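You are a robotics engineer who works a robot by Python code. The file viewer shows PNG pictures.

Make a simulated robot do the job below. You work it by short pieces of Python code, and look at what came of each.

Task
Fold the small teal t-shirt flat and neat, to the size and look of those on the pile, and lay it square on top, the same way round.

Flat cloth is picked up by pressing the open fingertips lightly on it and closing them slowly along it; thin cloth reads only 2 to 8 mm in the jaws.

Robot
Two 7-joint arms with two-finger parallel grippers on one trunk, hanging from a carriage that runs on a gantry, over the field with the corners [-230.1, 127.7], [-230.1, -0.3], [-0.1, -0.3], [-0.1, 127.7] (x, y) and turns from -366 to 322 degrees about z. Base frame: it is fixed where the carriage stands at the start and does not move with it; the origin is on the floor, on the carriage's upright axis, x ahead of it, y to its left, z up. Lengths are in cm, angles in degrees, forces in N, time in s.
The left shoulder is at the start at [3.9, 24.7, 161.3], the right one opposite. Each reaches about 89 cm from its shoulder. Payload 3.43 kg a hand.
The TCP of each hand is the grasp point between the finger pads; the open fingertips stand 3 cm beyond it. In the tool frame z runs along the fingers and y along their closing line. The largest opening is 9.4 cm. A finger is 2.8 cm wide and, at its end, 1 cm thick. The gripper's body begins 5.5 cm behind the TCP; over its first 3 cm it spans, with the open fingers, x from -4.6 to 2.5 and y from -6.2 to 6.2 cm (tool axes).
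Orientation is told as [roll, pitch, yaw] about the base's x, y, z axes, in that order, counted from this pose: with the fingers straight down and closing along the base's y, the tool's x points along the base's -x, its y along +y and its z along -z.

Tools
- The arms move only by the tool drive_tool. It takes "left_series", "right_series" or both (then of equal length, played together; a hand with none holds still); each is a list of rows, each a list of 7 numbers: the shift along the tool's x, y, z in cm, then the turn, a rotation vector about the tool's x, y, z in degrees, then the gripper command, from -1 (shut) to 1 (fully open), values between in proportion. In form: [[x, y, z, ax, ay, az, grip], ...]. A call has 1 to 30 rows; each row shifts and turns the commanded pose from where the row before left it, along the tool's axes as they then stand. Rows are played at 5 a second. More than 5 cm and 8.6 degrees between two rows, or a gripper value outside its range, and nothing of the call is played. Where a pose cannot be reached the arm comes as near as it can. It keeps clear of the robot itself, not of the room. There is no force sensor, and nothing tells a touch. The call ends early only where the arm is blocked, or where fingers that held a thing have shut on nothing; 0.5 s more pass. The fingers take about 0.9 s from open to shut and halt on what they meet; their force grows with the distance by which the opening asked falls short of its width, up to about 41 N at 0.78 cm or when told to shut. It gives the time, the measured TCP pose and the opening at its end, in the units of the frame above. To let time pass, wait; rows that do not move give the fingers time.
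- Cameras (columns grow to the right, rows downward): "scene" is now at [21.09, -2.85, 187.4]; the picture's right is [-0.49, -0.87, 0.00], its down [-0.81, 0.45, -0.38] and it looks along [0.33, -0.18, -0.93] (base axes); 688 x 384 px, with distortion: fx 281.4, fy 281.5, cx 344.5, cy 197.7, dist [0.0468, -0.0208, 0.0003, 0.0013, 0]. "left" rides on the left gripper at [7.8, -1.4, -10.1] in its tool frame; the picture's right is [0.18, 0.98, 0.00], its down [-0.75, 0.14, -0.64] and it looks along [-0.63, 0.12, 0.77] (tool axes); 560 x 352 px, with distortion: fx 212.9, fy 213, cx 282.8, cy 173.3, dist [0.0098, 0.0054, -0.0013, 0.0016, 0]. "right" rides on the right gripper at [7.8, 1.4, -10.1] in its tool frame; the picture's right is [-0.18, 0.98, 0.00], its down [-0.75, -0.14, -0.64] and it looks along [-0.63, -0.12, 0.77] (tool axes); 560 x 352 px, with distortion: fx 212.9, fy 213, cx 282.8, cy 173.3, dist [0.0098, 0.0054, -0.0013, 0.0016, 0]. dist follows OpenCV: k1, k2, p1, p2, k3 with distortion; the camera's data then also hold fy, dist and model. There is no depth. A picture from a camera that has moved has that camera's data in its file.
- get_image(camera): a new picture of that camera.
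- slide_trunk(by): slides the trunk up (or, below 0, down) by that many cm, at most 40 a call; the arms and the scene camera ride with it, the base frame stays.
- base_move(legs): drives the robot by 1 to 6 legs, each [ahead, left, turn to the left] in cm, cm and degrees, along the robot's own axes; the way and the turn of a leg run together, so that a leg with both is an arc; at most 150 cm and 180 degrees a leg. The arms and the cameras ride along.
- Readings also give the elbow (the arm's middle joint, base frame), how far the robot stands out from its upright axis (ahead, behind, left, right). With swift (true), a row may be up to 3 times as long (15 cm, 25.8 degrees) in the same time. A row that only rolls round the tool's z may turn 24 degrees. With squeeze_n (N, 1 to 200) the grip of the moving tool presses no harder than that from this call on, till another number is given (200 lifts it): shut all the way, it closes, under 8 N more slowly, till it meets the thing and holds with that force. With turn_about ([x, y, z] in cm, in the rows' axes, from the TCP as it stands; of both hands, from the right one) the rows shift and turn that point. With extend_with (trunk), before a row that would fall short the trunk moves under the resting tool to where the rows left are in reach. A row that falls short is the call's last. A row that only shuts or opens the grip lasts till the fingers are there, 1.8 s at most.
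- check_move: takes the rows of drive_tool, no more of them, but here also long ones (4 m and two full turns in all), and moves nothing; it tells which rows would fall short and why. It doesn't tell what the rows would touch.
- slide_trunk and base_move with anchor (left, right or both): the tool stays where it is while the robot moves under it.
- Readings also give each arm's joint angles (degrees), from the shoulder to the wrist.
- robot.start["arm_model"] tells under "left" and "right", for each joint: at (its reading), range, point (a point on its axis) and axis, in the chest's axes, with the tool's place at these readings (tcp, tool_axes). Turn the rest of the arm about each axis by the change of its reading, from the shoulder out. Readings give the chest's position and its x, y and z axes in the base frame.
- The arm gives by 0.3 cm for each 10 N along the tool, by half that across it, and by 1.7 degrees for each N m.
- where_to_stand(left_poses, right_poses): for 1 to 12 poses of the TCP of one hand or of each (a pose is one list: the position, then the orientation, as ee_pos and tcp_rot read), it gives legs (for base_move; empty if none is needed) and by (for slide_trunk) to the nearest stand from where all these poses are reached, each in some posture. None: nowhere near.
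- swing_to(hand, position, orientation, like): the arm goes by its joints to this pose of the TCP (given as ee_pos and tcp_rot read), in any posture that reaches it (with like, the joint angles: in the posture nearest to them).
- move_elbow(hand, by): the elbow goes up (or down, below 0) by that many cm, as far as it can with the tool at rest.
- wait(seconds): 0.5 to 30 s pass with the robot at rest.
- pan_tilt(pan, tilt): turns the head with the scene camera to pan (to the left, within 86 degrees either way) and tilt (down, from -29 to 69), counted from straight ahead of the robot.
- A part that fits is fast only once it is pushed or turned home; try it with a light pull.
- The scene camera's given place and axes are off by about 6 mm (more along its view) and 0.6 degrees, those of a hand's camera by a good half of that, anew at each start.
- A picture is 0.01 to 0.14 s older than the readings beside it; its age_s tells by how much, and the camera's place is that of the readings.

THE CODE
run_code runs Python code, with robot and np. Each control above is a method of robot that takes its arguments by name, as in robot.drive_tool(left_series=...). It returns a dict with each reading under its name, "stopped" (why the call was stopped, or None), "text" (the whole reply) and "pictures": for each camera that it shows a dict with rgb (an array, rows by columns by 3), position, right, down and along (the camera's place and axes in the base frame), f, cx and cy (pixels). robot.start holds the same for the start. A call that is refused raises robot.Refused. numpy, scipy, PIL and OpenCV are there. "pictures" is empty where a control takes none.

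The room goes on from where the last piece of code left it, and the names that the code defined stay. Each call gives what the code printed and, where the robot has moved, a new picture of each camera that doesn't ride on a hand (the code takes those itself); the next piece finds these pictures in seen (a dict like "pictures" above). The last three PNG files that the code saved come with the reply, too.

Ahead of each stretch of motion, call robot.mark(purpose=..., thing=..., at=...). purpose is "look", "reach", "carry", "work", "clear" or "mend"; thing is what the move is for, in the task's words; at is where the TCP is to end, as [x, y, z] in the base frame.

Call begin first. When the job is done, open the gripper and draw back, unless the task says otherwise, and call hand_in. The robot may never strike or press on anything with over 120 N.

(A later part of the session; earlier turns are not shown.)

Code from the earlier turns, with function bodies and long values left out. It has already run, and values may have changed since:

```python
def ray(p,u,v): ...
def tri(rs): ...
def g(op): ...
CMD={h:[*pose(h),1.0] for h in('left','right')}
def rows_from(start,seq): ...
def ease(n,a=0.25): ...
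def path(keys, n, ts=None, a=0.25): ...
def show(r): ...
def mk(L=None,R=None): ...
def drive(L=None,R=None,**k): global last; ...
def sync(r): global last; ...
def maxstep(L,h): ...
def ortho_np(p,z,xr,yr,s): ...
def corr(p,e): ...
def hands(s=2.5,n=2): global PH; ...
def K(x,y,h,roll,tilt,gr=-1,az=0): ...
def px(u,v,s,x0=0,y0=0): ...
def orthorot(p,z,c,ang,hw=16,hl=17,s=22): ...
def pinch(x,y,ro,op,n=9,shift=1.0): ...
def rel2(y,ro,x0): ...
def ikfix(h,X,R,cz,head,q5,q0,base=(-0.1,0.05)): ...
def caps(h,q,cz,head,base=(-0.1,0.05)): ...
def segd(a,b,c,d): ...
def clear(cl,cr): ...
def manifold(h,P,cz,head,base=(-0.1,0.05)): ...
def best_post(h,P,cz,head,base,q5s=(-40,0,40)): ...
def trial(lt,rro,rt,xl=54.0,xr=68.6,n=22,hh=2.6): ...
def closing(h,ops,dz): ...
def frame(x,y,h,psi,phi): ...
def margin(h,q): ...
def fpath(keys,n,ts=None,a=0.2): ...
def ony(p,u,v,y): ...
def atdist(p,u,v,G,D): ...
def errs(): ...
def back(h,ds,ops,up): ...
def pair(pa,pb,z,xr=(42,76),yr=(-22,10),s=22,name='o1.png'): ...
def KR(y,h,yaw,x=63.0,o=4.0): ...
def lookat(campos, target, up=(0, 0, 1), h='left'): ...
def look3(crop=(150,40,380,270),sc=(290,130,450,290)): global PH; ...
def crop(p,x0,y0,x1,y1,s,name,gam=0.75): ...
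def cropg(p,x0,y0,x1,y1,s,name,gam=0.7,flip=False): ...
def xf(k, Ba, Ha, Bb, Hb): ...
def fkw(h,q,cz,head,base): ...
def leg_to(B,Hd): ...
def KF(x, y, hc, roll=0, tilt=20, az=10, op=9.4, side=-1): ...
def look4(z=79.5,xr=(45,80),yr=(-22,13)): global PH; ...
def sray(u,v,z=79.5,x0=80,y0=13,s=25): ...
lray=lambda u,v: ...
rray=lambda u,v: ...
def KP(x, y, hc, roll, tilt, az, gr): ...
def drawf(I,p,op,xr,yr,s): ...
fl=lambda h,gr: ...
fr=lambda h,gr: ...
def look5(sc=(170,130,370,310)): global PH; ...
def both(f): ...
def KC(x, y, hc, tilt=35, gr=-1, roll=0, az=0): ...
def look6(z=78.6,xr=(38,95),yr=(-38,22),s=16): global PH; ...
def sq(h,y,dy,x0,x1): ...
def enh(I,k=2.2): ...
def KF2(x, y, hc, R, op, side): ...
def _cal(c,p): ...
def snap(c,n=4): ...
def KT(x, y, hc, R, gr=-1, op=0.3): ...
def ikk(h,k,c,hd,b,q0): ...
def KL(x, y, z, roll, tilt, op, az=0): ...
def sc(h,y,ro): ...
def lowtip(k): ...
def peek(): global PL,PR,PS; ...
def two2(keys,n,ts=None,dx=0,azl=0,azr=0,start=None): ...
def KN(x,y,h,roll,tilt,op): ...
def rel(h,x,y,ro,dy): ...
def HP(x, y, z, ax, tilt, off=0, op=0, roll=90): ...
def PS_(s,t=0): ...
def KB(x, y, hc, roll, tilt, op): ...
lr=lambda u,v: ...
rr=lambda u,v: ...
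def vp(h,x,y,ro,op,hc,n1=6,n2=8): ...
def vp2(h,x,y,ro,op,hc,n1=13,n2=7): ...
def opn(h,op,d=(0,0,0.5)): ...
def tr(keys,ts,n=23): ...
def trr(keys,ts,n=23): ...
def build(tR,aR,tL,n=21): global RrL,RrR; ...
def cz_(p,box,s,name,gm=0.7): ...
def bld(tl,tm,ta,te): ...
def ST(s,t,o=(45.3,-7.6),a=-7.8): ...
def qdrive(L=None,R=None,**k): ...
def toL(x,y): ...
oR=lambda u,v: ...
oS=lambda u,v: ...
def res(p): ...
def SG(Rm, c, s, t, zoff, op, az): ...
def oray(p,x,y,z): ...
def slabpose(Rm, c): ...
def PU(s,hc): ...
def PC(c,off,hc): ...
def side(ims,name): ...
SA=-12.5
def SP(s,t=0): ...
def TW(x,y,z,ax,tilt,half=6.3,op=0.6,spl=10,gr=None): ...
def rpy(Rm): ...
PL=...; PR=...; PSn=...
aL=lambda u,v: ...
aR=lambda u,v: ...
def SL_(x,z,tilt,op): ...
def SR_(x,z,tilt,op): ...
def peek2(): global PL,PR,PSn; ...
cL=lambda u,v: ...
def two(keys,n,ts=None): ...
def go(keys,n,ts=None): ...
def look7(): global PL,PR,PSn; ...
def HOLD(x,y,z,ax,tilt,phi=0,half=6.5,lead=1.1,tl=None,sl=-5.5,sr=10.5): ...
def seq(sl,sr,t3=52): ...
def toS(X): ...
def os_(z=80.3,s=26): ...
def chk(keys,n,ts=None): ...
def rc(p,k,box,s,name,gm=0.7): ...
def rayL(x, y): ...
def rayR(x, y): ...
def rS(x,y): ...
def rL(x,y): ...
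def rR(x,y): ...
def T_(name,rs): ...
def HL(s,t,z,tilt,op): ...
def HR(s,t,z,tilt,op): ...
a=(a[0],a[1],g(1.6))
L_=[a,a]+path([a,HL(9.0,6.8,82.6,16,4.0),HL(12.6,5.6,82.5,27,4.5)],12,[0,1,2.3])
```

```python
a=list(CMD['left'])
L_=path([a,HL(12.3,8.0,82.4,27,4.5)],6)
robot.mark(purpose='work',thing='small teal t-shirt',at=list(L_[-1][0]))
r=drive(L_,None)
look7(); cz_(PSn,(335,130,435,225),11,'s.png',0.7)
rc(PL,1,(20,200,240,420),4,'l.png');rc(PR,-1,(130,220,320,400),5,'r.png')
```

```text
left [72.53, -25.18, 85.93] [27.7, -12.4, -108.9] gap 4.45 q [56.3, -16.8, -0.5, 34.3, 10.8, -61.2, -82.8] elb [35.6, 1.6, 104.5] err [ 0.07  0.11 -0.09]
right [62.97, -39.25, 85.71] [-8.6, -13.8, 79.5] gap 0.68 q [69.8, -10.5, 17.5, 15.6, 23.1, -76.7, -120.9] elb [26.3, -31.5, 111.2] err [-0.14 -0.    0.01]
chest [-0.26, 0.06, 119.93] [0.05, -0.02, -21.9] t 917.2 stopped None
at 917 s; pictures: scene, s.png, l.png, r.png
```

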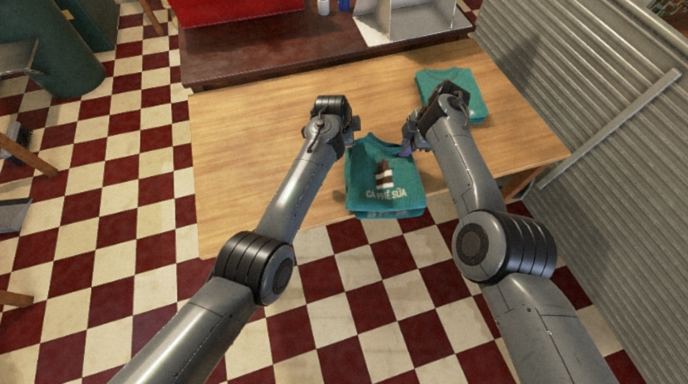

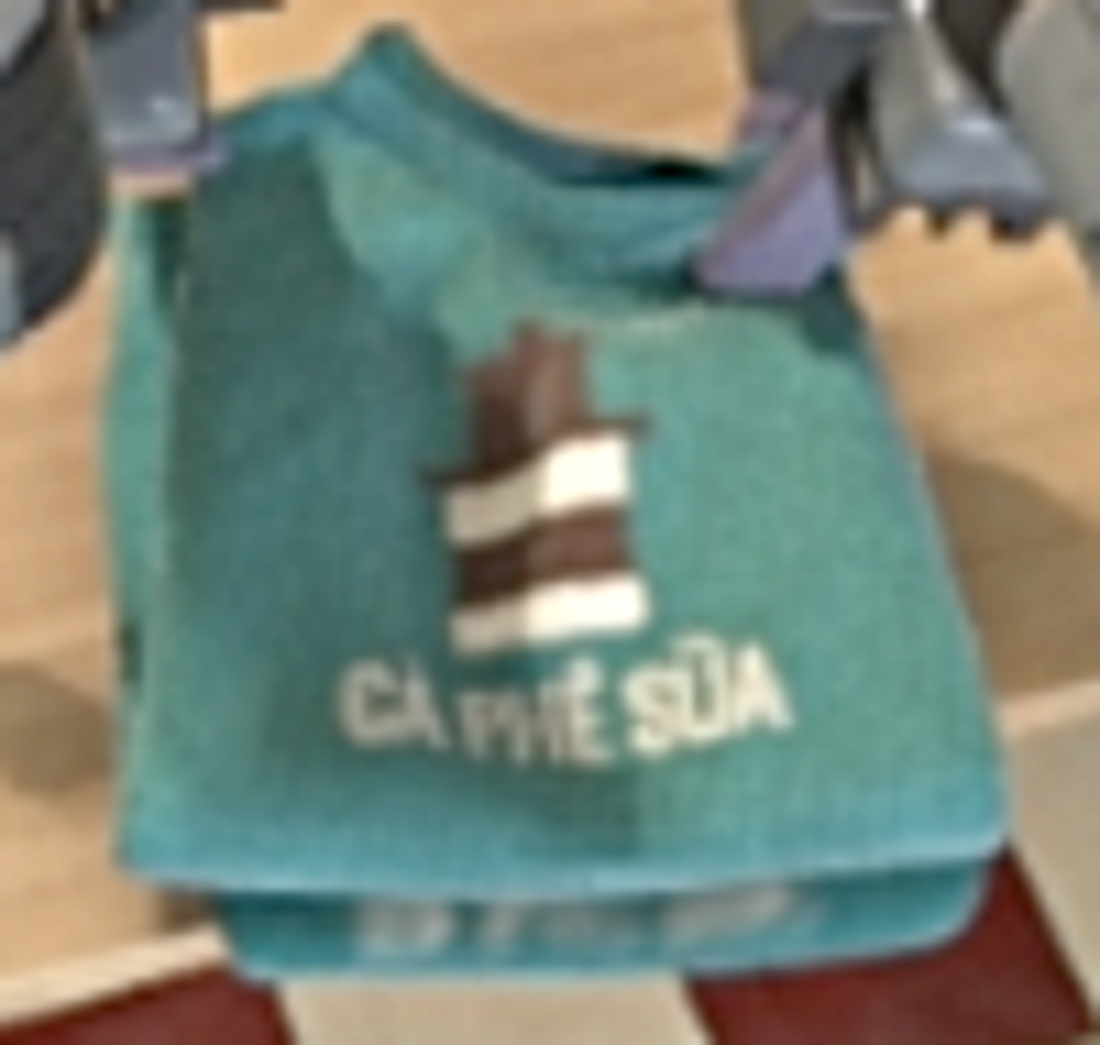

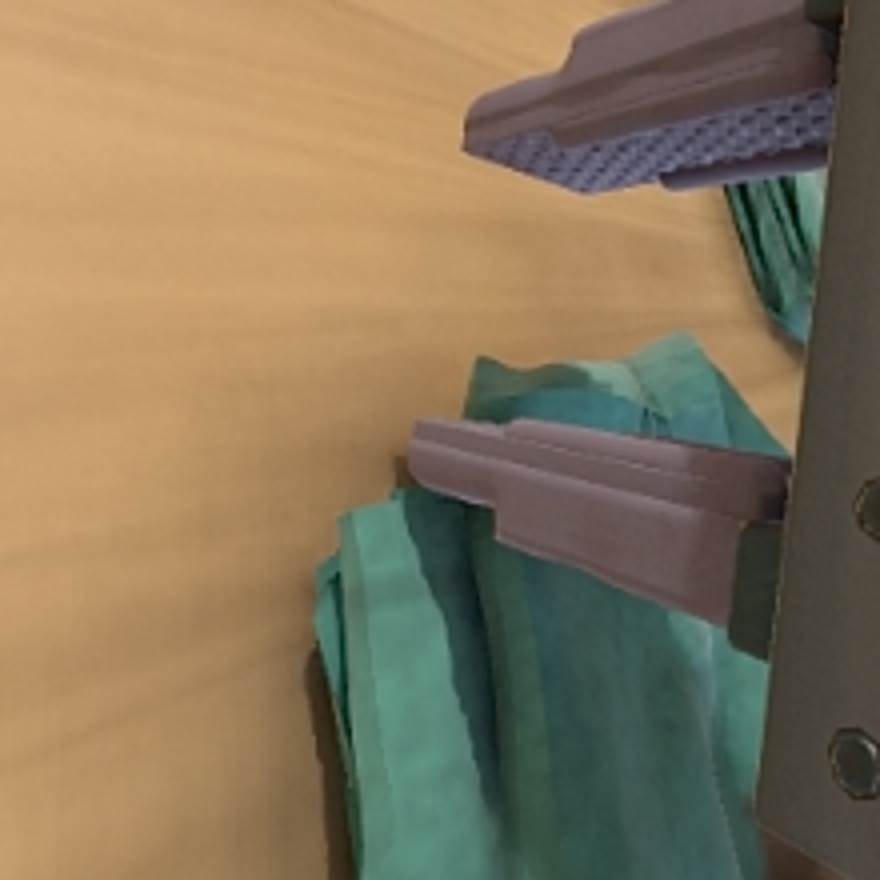

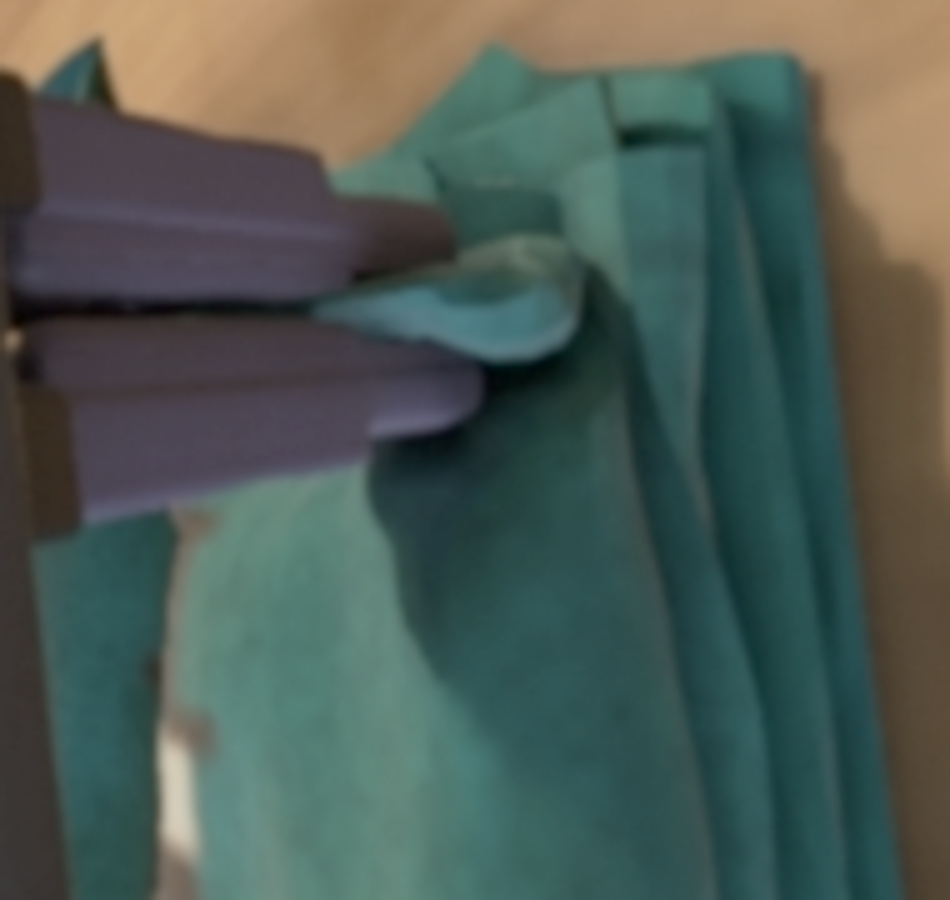

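```python
a=list(CMD['right']);a=(a[0],a[1],g(1.8))
R_=[a,a]+path([a,HR(7.2,-6.3,83.1,14,4.5),HR(11.2,-6.6,83.2,26,5.0)],12,[0,1,2.3])
b=list(CMD['left'])
L_=path([b,HL(12.0,10.0,86,28,5),HL(8,17,93,32,6)],14)
print(maxstep(R_,'right'),maxstep(L_,'left'));t=robot.check_move(**mk(L_,R_))['text'];print(t[:300])
if 'every row' in t:
    robot.mark(purpose='work',thing='small teal t-shirt',at=list(R_[-1][0]))
    r=drive(L_,R_)
    look7(); cz_(PSn,(335,120,435,225),10,'s.png',0.7)
    rc(PR,-1,(130,200,350,420),4,'r.png')
```

```text
(np.float64(0.67), np.float64(2.18)) (np.float64(2.17), np.float64(0.71))
every row is in reach
left [70.6, -15.59, 97.0] [32.8, -11.8, -110.0] gap 5.85 q [42.1, -10.6, -4.9, 77.4, 12.4, -85.7, -87.8] elb [33.1, 6.2, 97.3] err [ 0.08  0.05 -0.06]
right [68.12, -40.87, 86.9] [-26.9, -12.4, 83.9] gap 4.9 q [67.0, -11.5, 24.7, 21.3, 15.6, -62.1, -123.3] elb [25.9, -31.1, 109.5] err [-0.08 -0.08 -0.01]
chest [-0.26, 0.06, 119.93] [0.05, -0.02, -21.9] t 920.5 stopped None
at 921 s; pictures: scene, l.png, s.png, r.png
```

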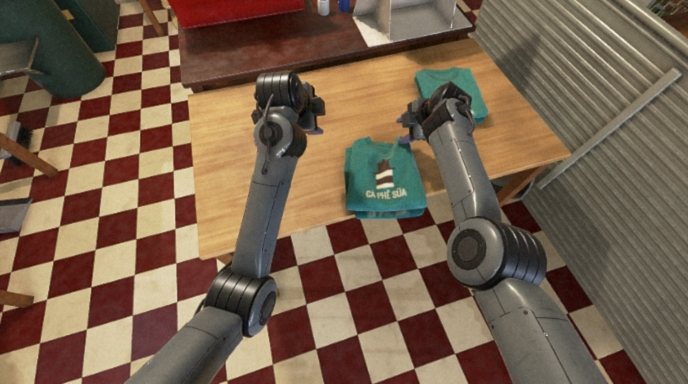

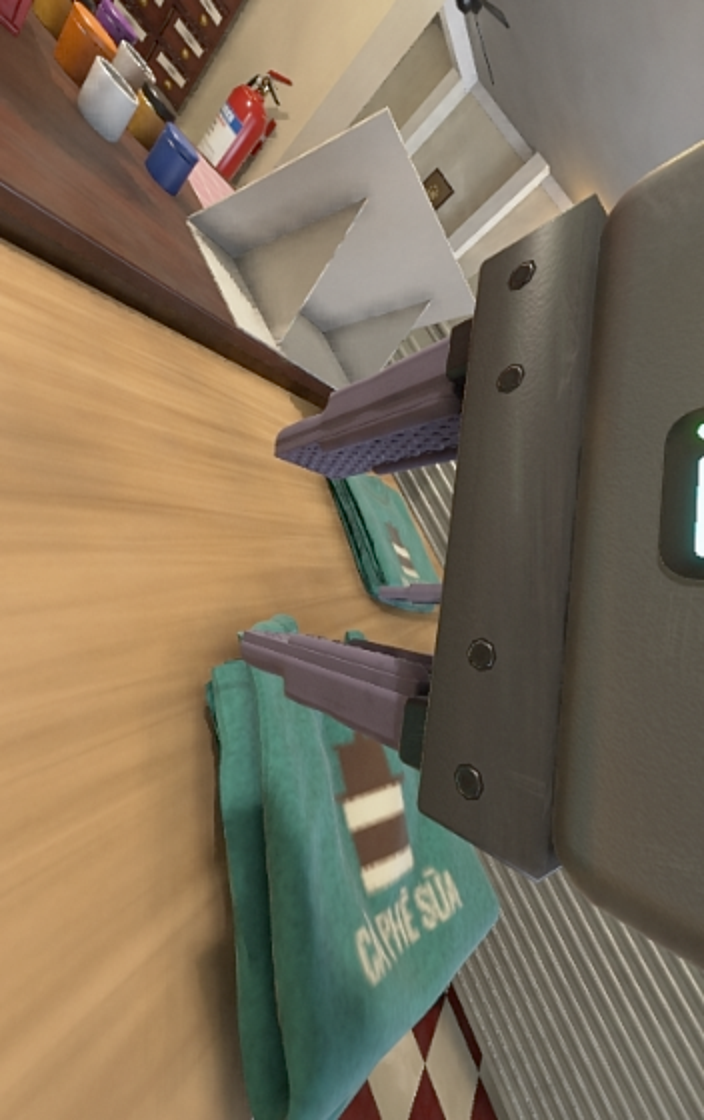

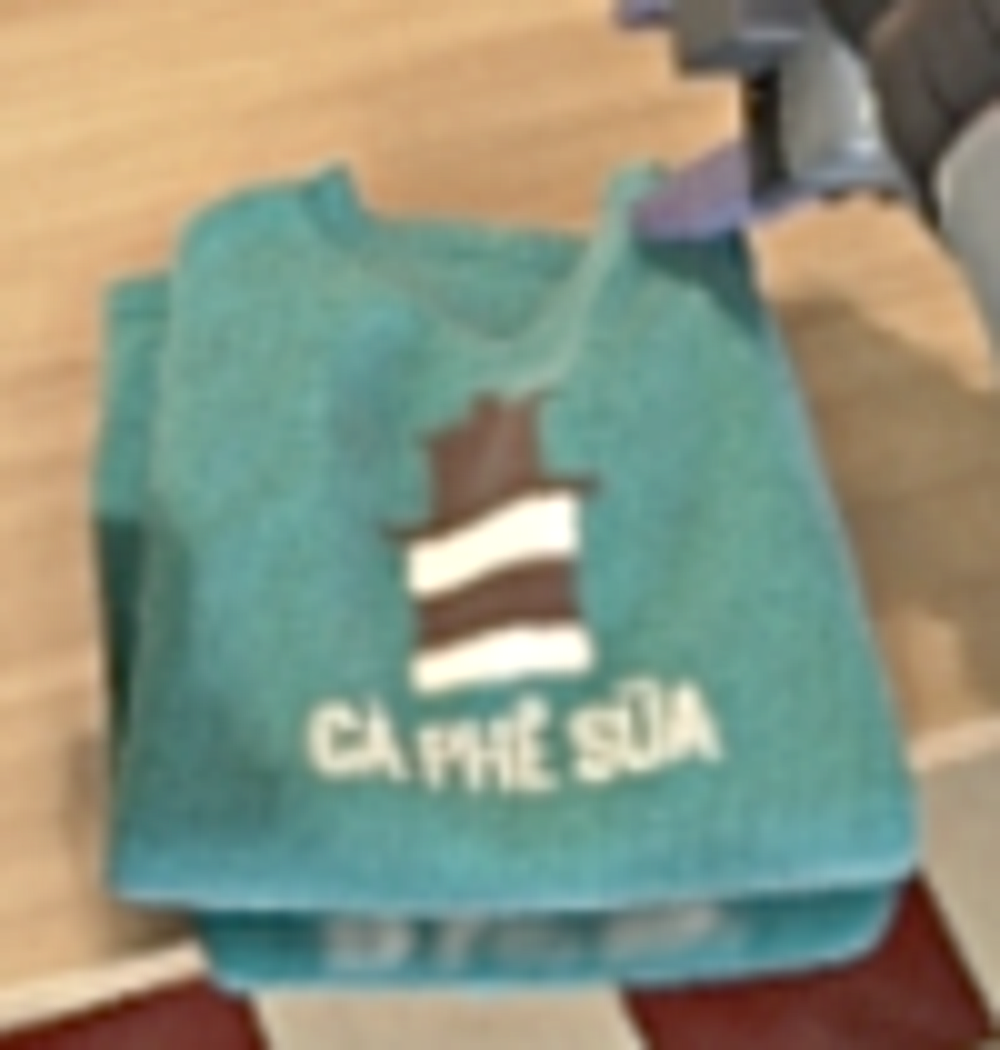

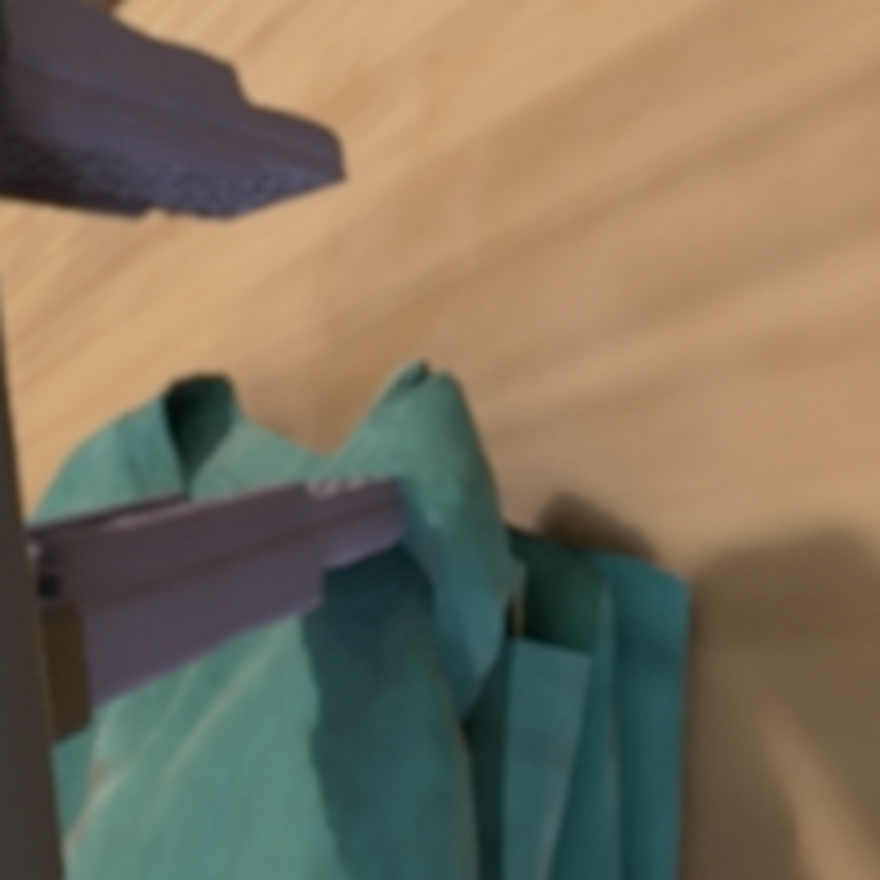

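```python
a=list(CMD['right'])
R_=path([a,HR(11.2,-7.2,87,27,5.0),HR(2,-15,92,34,6)],12)
print(maxstep(R_,'right'));t=robot.check_move(**mk(None,R_))['text'];print(t[:300])
if 'every row' in t:
    robot.mark(purpose='clear',thing='small teal t-shirt',at=list(R_[-1][0]))
    r=drive(None,R_)
    look7(); os_(81.5)
```

```text
(np.float64(3.4), np.float64(1.44))
every row is in reach
left [70.6, -15.58, 97.0] [32.8, -11.9, -110.0] gap 5.85 q [42.1, -10.6, -4.9, 77.4, 12.4, -85.8, -87.8] elb [33.1, 6.2, 97.3] err [ 0.08  0.06 -0.06]
right [57.12, -46.97, 96.08] [-34.8, -11.6, 85.3] gap 5.89 q [45.5, -14.2, 19.5, 77.6, 22.0, -91.8, -135.7] elb [20.8, -27.1, 98.8] err [-0.17  0.   -0.01]
chest [-0.25, 0.06, 119.93] [0.05, -0.02, -21.9] t 923.5 stopped None
at 923 s; pictures: scene, l.png, r.png, s.png
```

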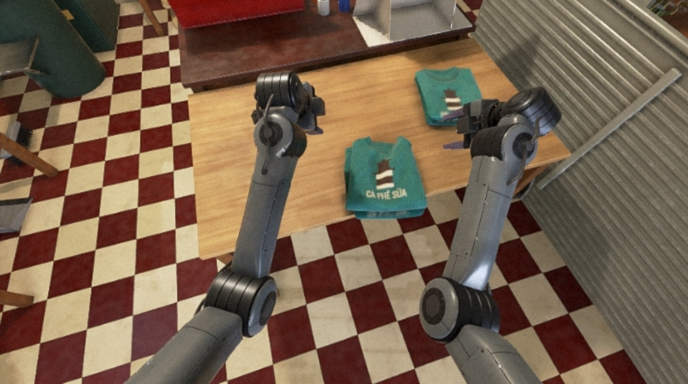

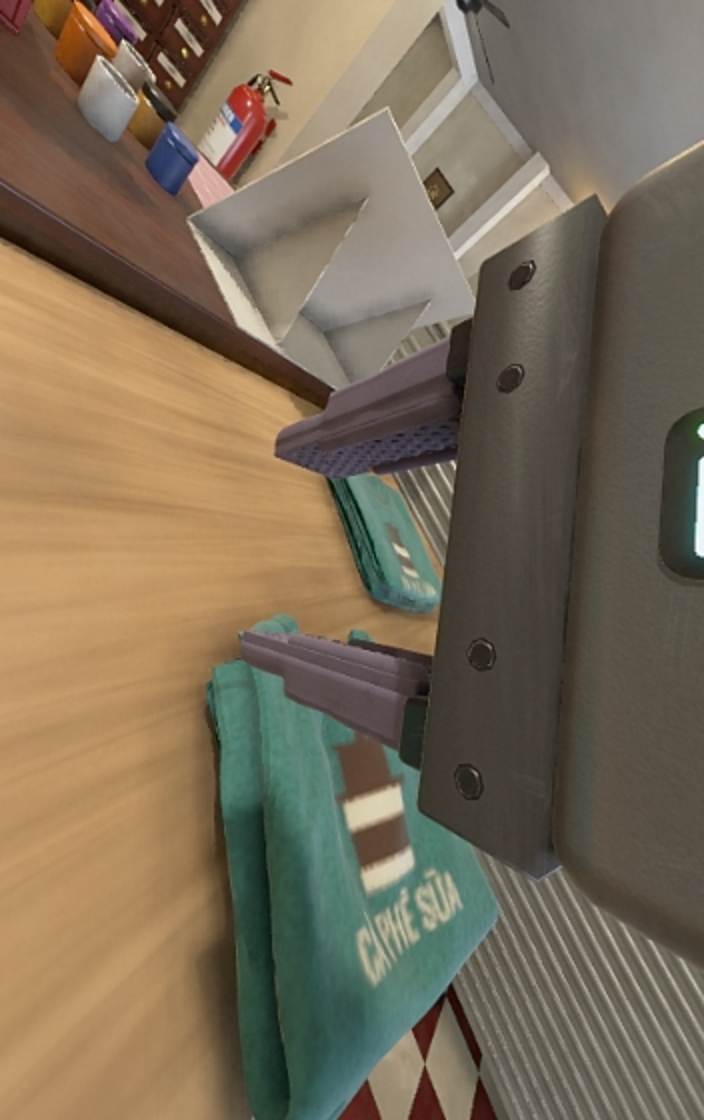

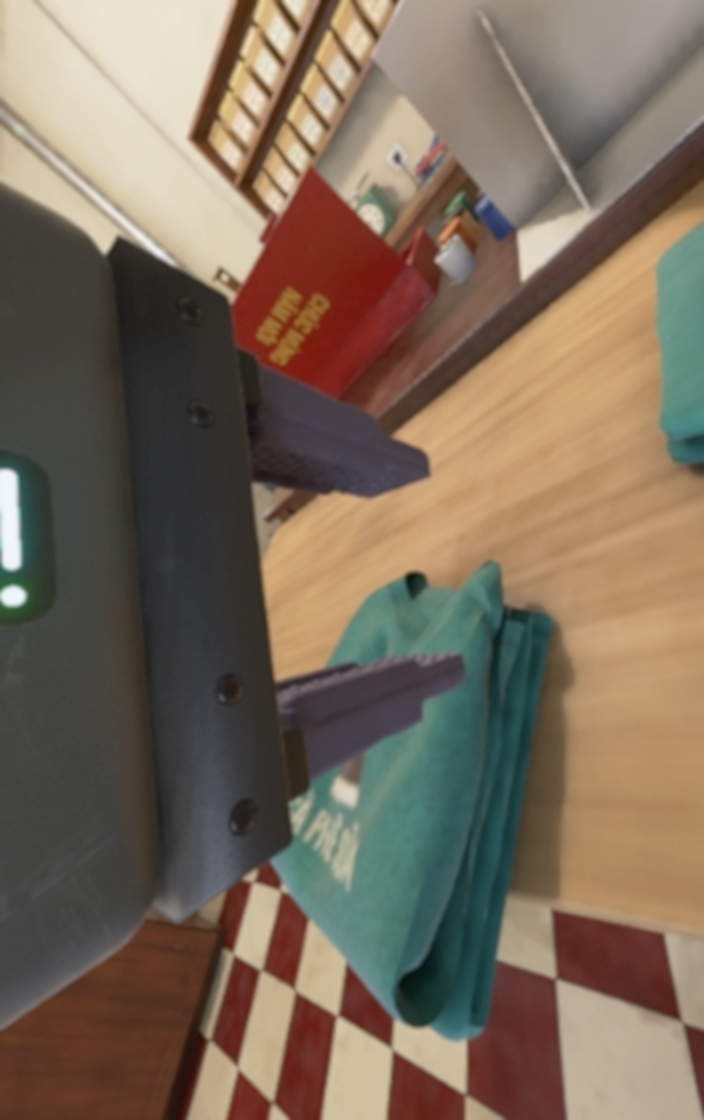

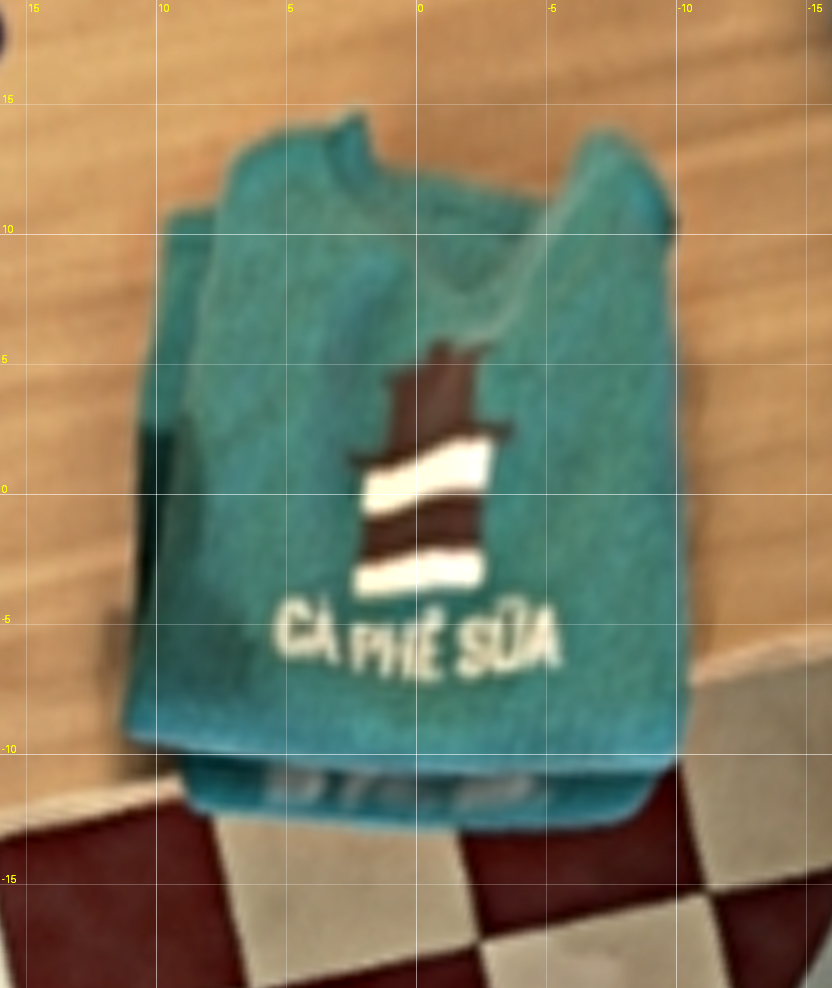

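```python
rc(PL,1,(90,290,270,560),4,'l.png',0.8);rc(PR,-1,(120,270,300,540),4,'r.png',0.7);cz_(PSn,(335,125,435,225),10,'s.png',0.9)
for p in(PL,PR,PSn): print(toS(p['position']),p['position'][2].round(1))
```

```text
[ 3.6 27.9] 102.7
[ -3.  -26.1] 101.8
[-41.2  14.5] 148.1
at 923 s; pictures: l.png, r.png, s.png
```

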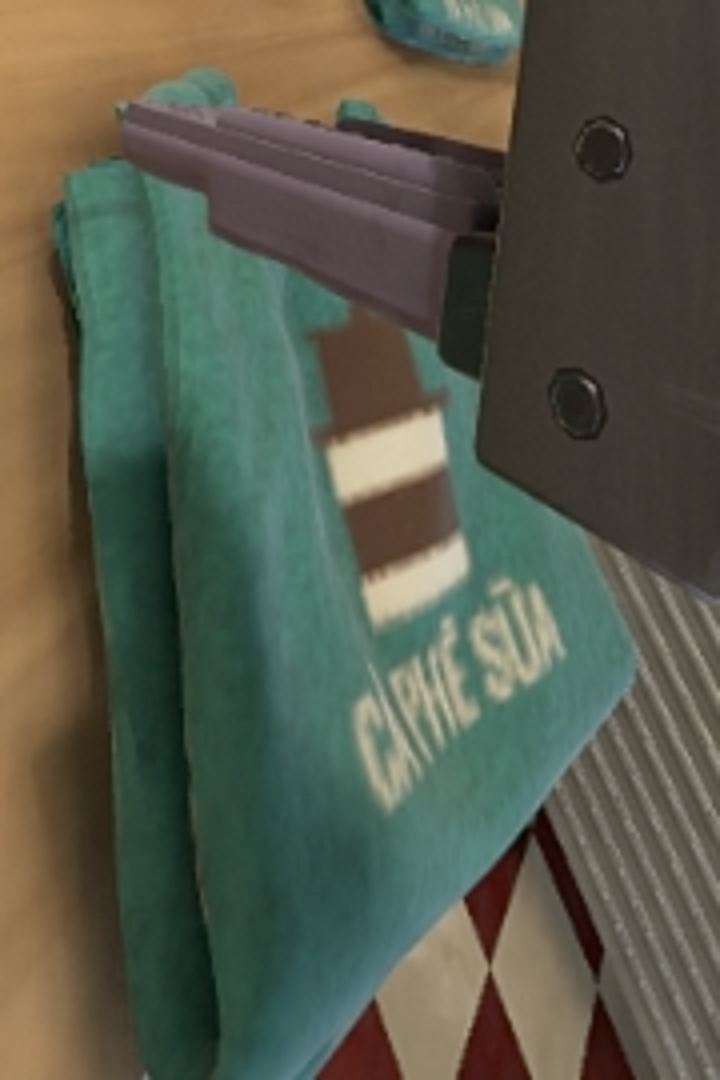

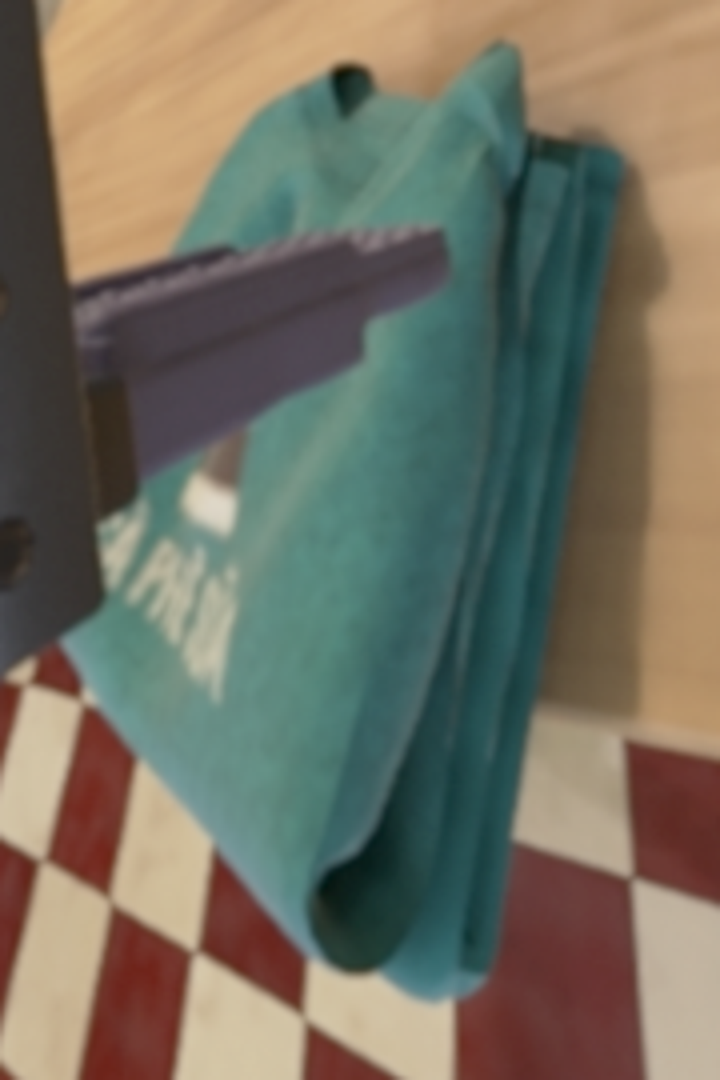

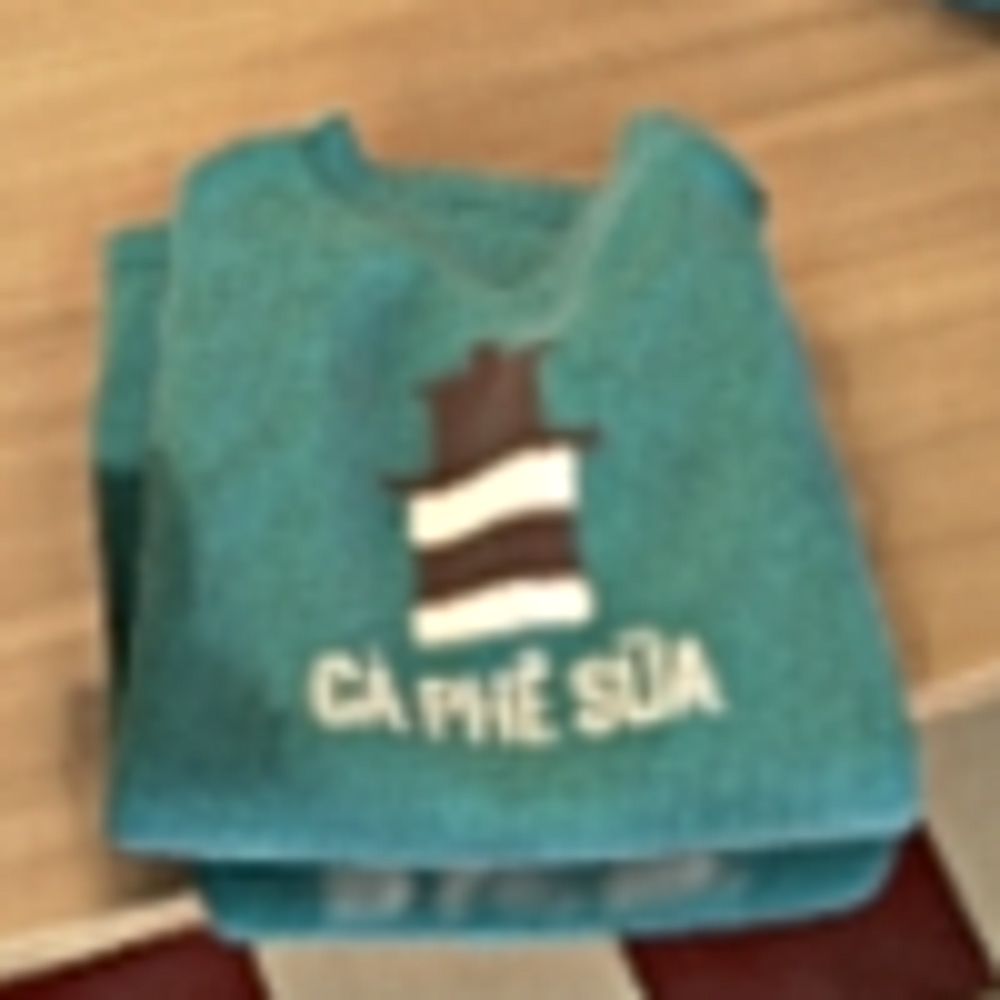

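```python
def rS(x,y): return ray(PSn,335+x/10-0.5,125+y/10-0.5)
def rL(x,y): return rayL(90+x/4-0.5,290+y/4-0.5)
def rR(x,y): return rayR(120+x/4-0.5,270+y/4-0.5)
T_('C bottom left',[rS(320,722),rL(385,812)])
T_('A right bottom',[rS(720,710),rL(565,655),rR(220,703)])
T_('cup bottom right',[rS(592,612),rL(470,572),rR(228,535)])
T_('cup bottom left',[rS(415,642),rL(372,630),rR(183,512)])
T_('white top right',[rS(577,447),rL(442,405)])
T_('white top left',[rS(410,494),rL(325,445)])
T_('E bottom',[rS(555,738),rL(480,715),rR(190,635)])
T_('left neck',[rS(338,115),rL(205,70),rR(350,65)])
T_('right neck',[rS(645,112),rL(355,102),rR(500,42)])
T_('right loop top',[rS(915,770),rL(636,665),rR(312,895)])
T_('right loop back',[rS(915,820),rR(345,972)])
T_('hem left',[rS(108,235),rL(68,178)])
```

```text
C bottom left [-6.8  5.4] 83.0 [0.09, 0.09]
A right bottom [-7.7 -4.8] 83.7 [0.06, 0.09, 0.04]
cup bottom right [-4.1 -2.1] 82.9 [0.06, 0.07, 0.07]
cup bottom left [-4.   2.4] 81.7 [0.09, 0.12, 0.18]
white top right [ 0.9 -2.5] 83.6 [0.09, 0.09]
white top left [1.2 1.8] 81.3 [0.09, 0.09]
E bottom [-7.3 -0.8] 82.3 [0.14, 0.16, 0.21]
left neck [15.4  2.1] 80.8 [0.09, 0.12, 0.05]
right neck [14. -7.] 81.5 [0.06, 0.07, 0.01]
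right loop top [-9.7 -9.4] 83.8 [0.2, 0.1, 0.23]
right loop back [-10.6  -9.5] 82.5 [0.11, 0.11]
hem left [11.4  9.5] 80.5 [0.09, 0.09]
at 923 s; pictures: none, as the robot has not moved
```

```python
L_=path([list(CMD['left']),HL(-1.0,9.0,88,27,5),HL(-3.0,6.6,84.2,25,5),HL(-3.0,6.6,82.3,25,5)],18,[0,2,3,4])
R_=path([list(CMD['right']),HR(-1.5,-8.5,89,27,5),HR(-3.0,-6.0,85,25,5),HR(-3.0,-6.0,82.8,25,5)],18,[0,2,3,4])
print(maxstep(R_,'right'),maxstep(L_,'left'));t=robot.check_move(**mk(L_,R_))['text'];print(t[:300])
if 'every row' in t:
    robot.mark(purpose='reach',thing='small teal t-shirt',at=list(R_[-1][0]))
    r=drive(L_,R_)
    look7(); os_(81.5)
```

```text
(np.float64(1.61), np.float64(0.96)) (np.float64(1.95), np.float64(0.69))
every row is in reach
left [57.63, -23.41, 85.92] [25.5, -12.5, -108.1] gap 5.13 q [28.5, -13.3, -23.2, 80.3, 22.9, -82.8, -80.2] elb [26.1, 6.3, 92.6] err [ 0.06  0.01 -0.07]
right [54.45, -37.12, 86.38] [-26.1, -12.6, 83.4] gap 5.09 q [35.7, -11.5, 19.0, 75.2, -62.8, -87.4, -52.1] elb [16.7, -27.2, 94.5] err [-0.08  0.02 -0.11]
chest [-0.25, 0.05, 119.91] [0.05, -0.02, -21.9] t 929.0 stopped None
at 929 s; pictures: scene, l.png, r.png, s.png
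```

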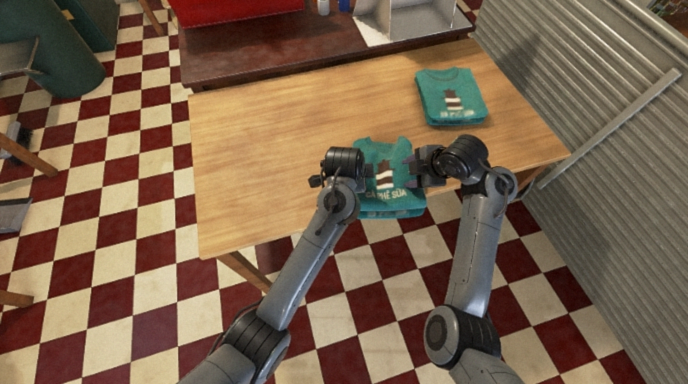

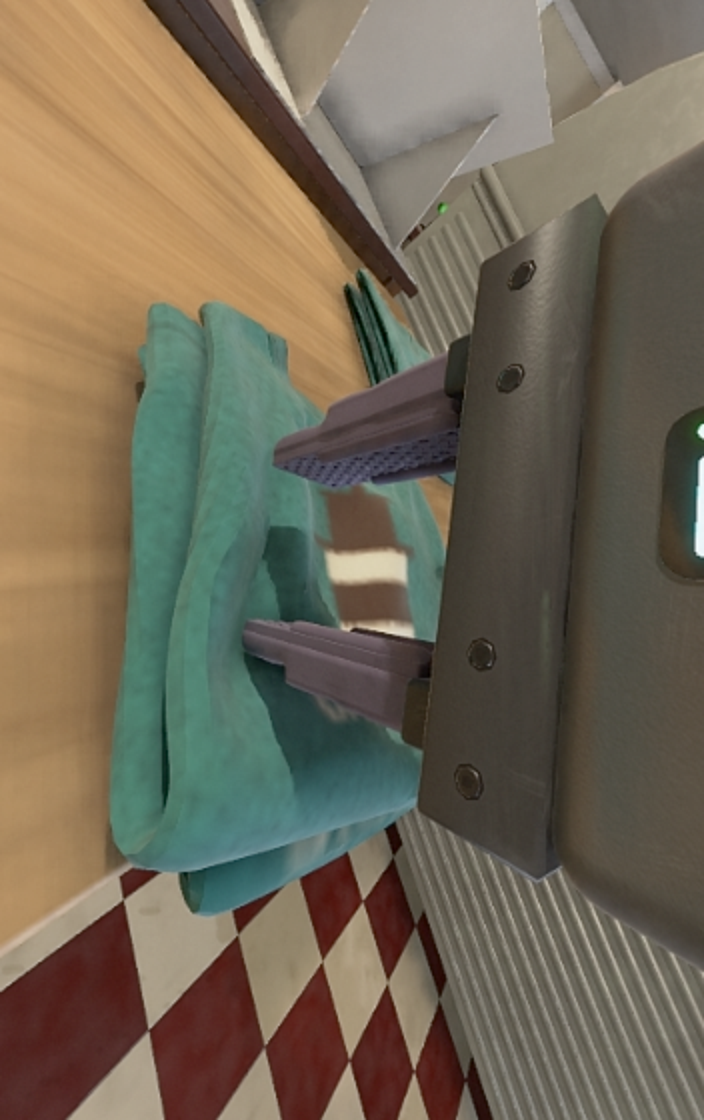

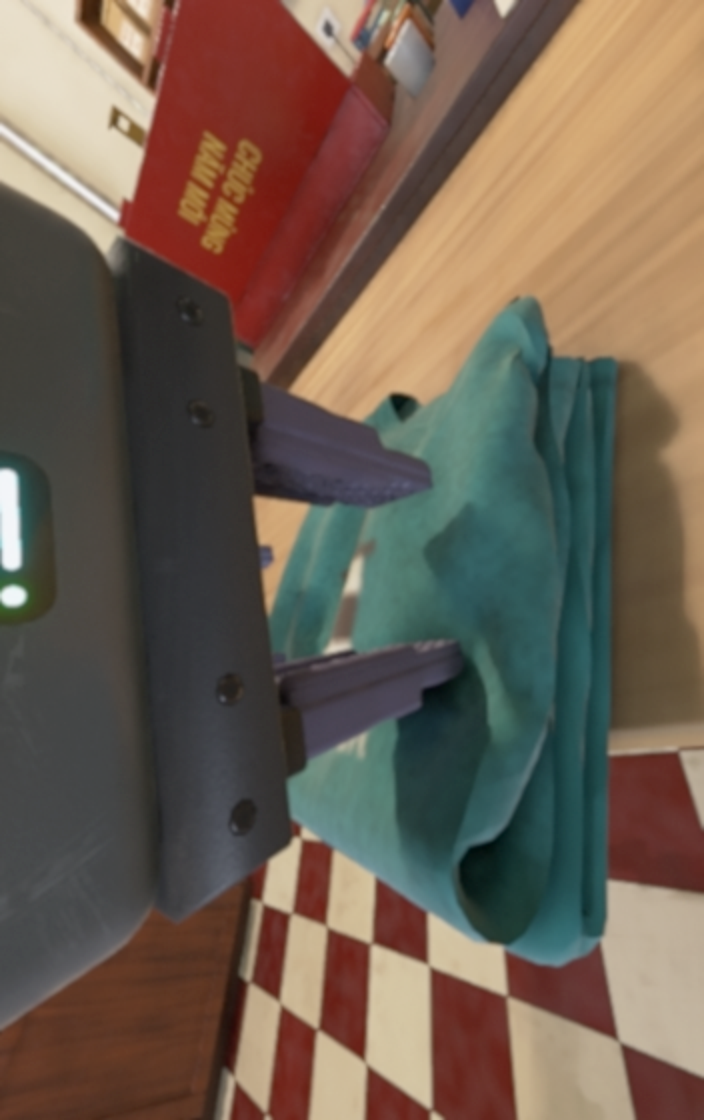

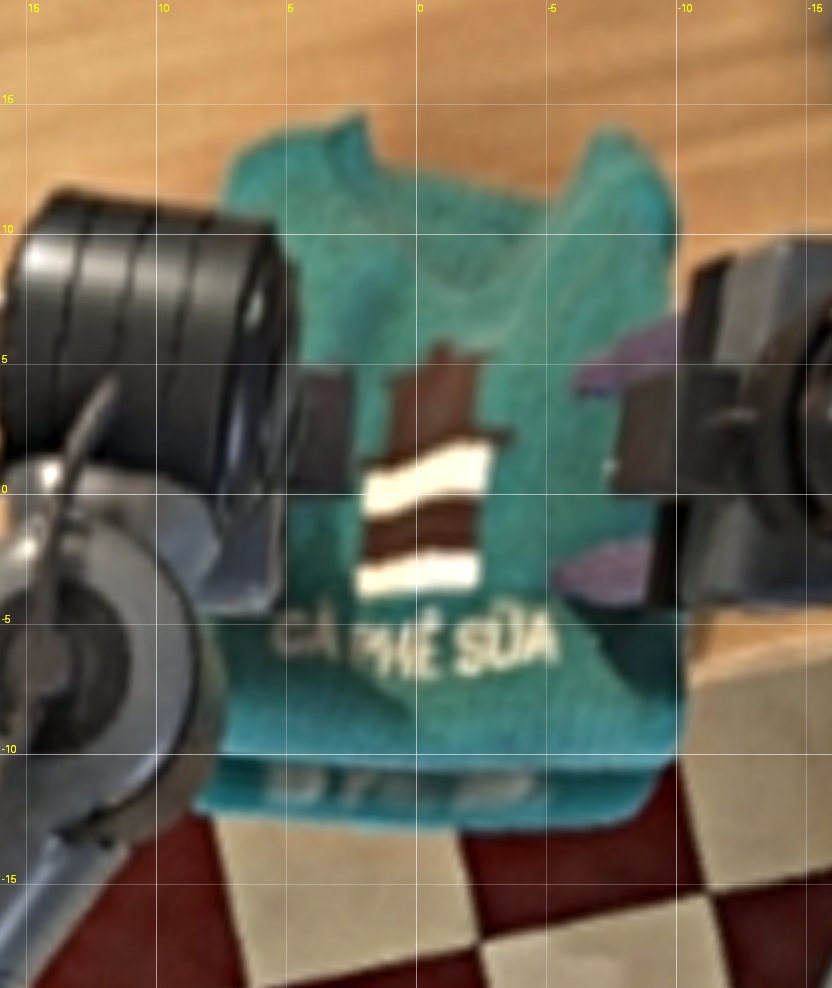

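```python
L_=path([list(CMD['left']),HL(-5.5,6.3,82.2,25,5)],9)
R_=path([list(CMD['right']),HR(-4.6,-6.3,82.7,25,5)],9)
t=robot.check_move(**mk(L_,R_))['text'];print(t[:300])
if 'every row' in t:
    robot.mark(purpose='work',thing='small teal t-shirt',at=list(R_[-1][0]))
    r=drive(L_,R_)
    look7(); os_(81.5)
```

```text
every row is in reach
left [55.13, -23.18, 85.86] [25.6, -12.5, -108.1] gap 5.13 q [25.7, -11.5, -27.4, 85.1, 24.6, -84.7, -78.4] elb [25.2, 7.5, 91.5] err [ 0.07 -0.01 -0.03]
right [52.81, -37.15, 86.33] [-26.2, -12.6, 83.4] gap 5.09 q [34.1, -14.2, 23.2, 79.1, -66.1, -90.7, -52.7] elb [16.4, -25.5, 94.1] err [-0.09 -0.06 -0.06]
chest [-0.24, 0.05, 119.91] [0.05, -0.02, -21.9] t 931.1 stopped None
at 931 s; pictures: scene, l.png, r.png, s.png
```

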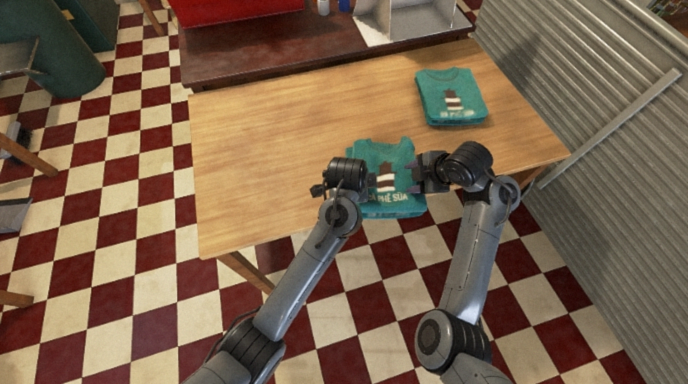

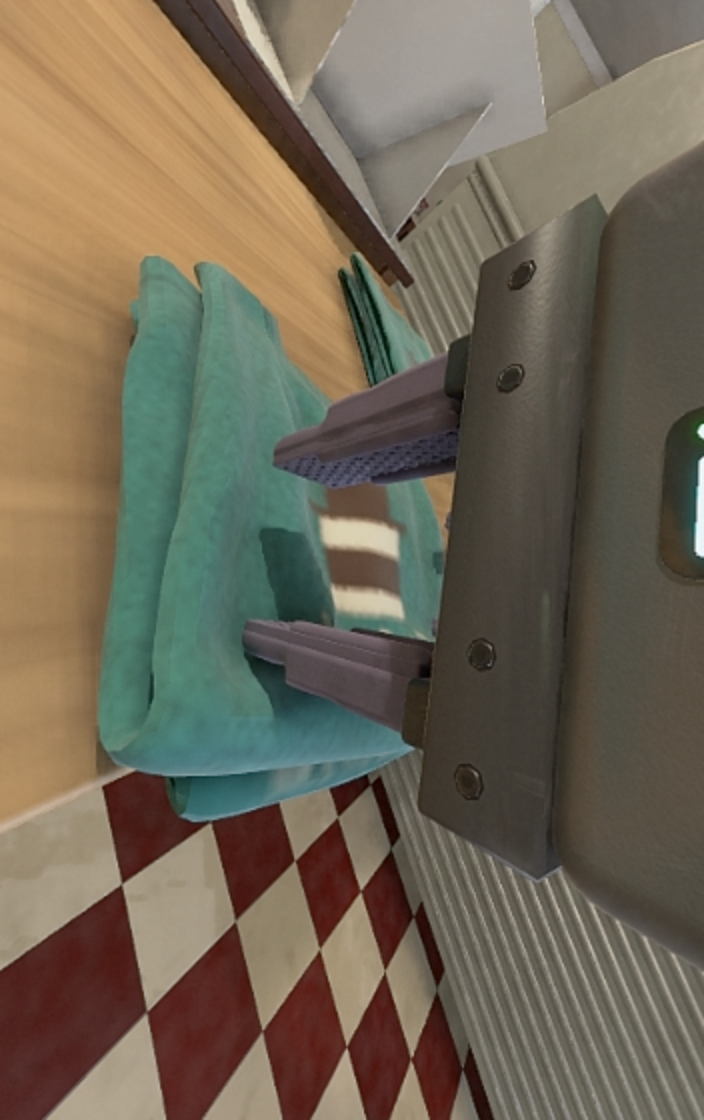

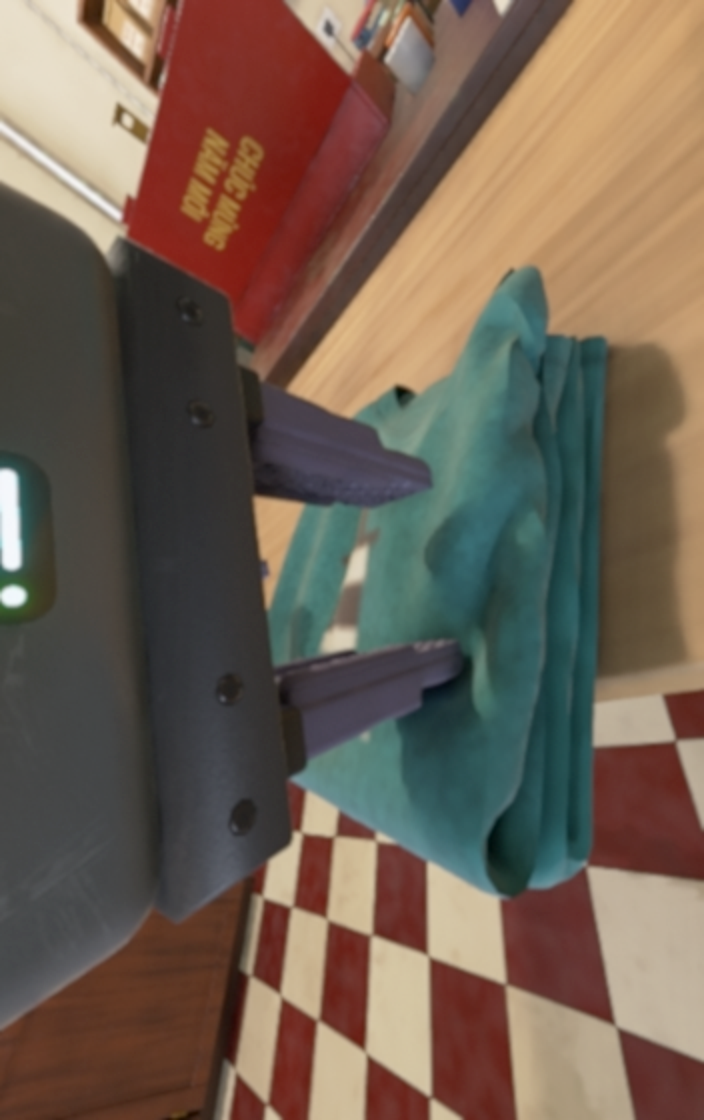

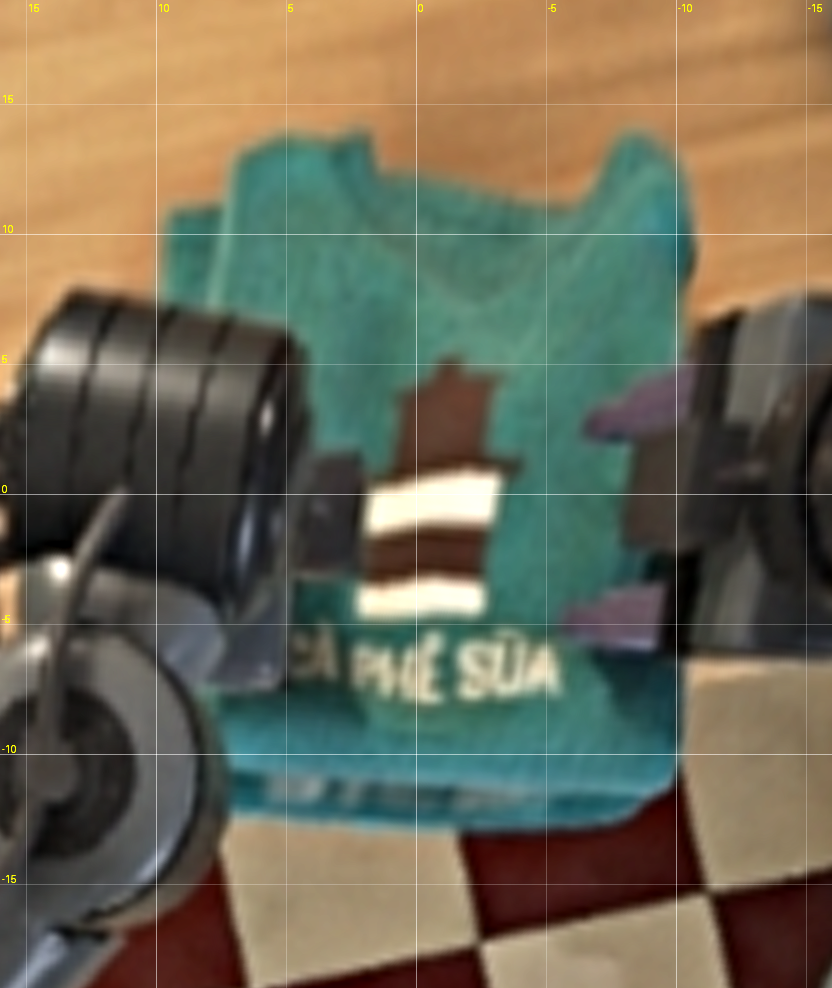

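```python
L_=path([list(CMD['left']),HL(-5.3,6.3,81.5,25,5),HL(-6.9,6.2,81.45,25,5)],11,[0,1,2.5])
t=robot.check_move(**mk(L_,None))['text'];print(t[:300])
if 'every row' in t:
    robot.mark(purpose='work',thing='small teal t-shirt',at=list(L_[-1][0]))
    r=drive(L_,None)
    look7(); os_(81.5)
```

```text
every row is in reach
left [53.98, -23.0, 85.23] [25.8, -12.4, -108.2] gap 5.09 q [24.0, -10.6, -29.2, 87.0, 25.1, -84.5, -77.5] elb [24.5, 8.3, 90.8] err [ 0.31 -0.03  0.09]
right [52.9, -37.15, 86.38] [-26.2, -12.6, 83.4] gap 5.09 q [34.2, -14.2, 23.2, 79.1, -66.0, -90.7, -52.7] elb [16.4, -25.5, 94.1] err [ 0.   -0.06 -0.01]
chest [-0.19, 0.04, 119.92] [0.05, -0.02, -21.9] t 933.6 stopped None
at 934 s; pictures: scene, l.png, r.png, s.png
```

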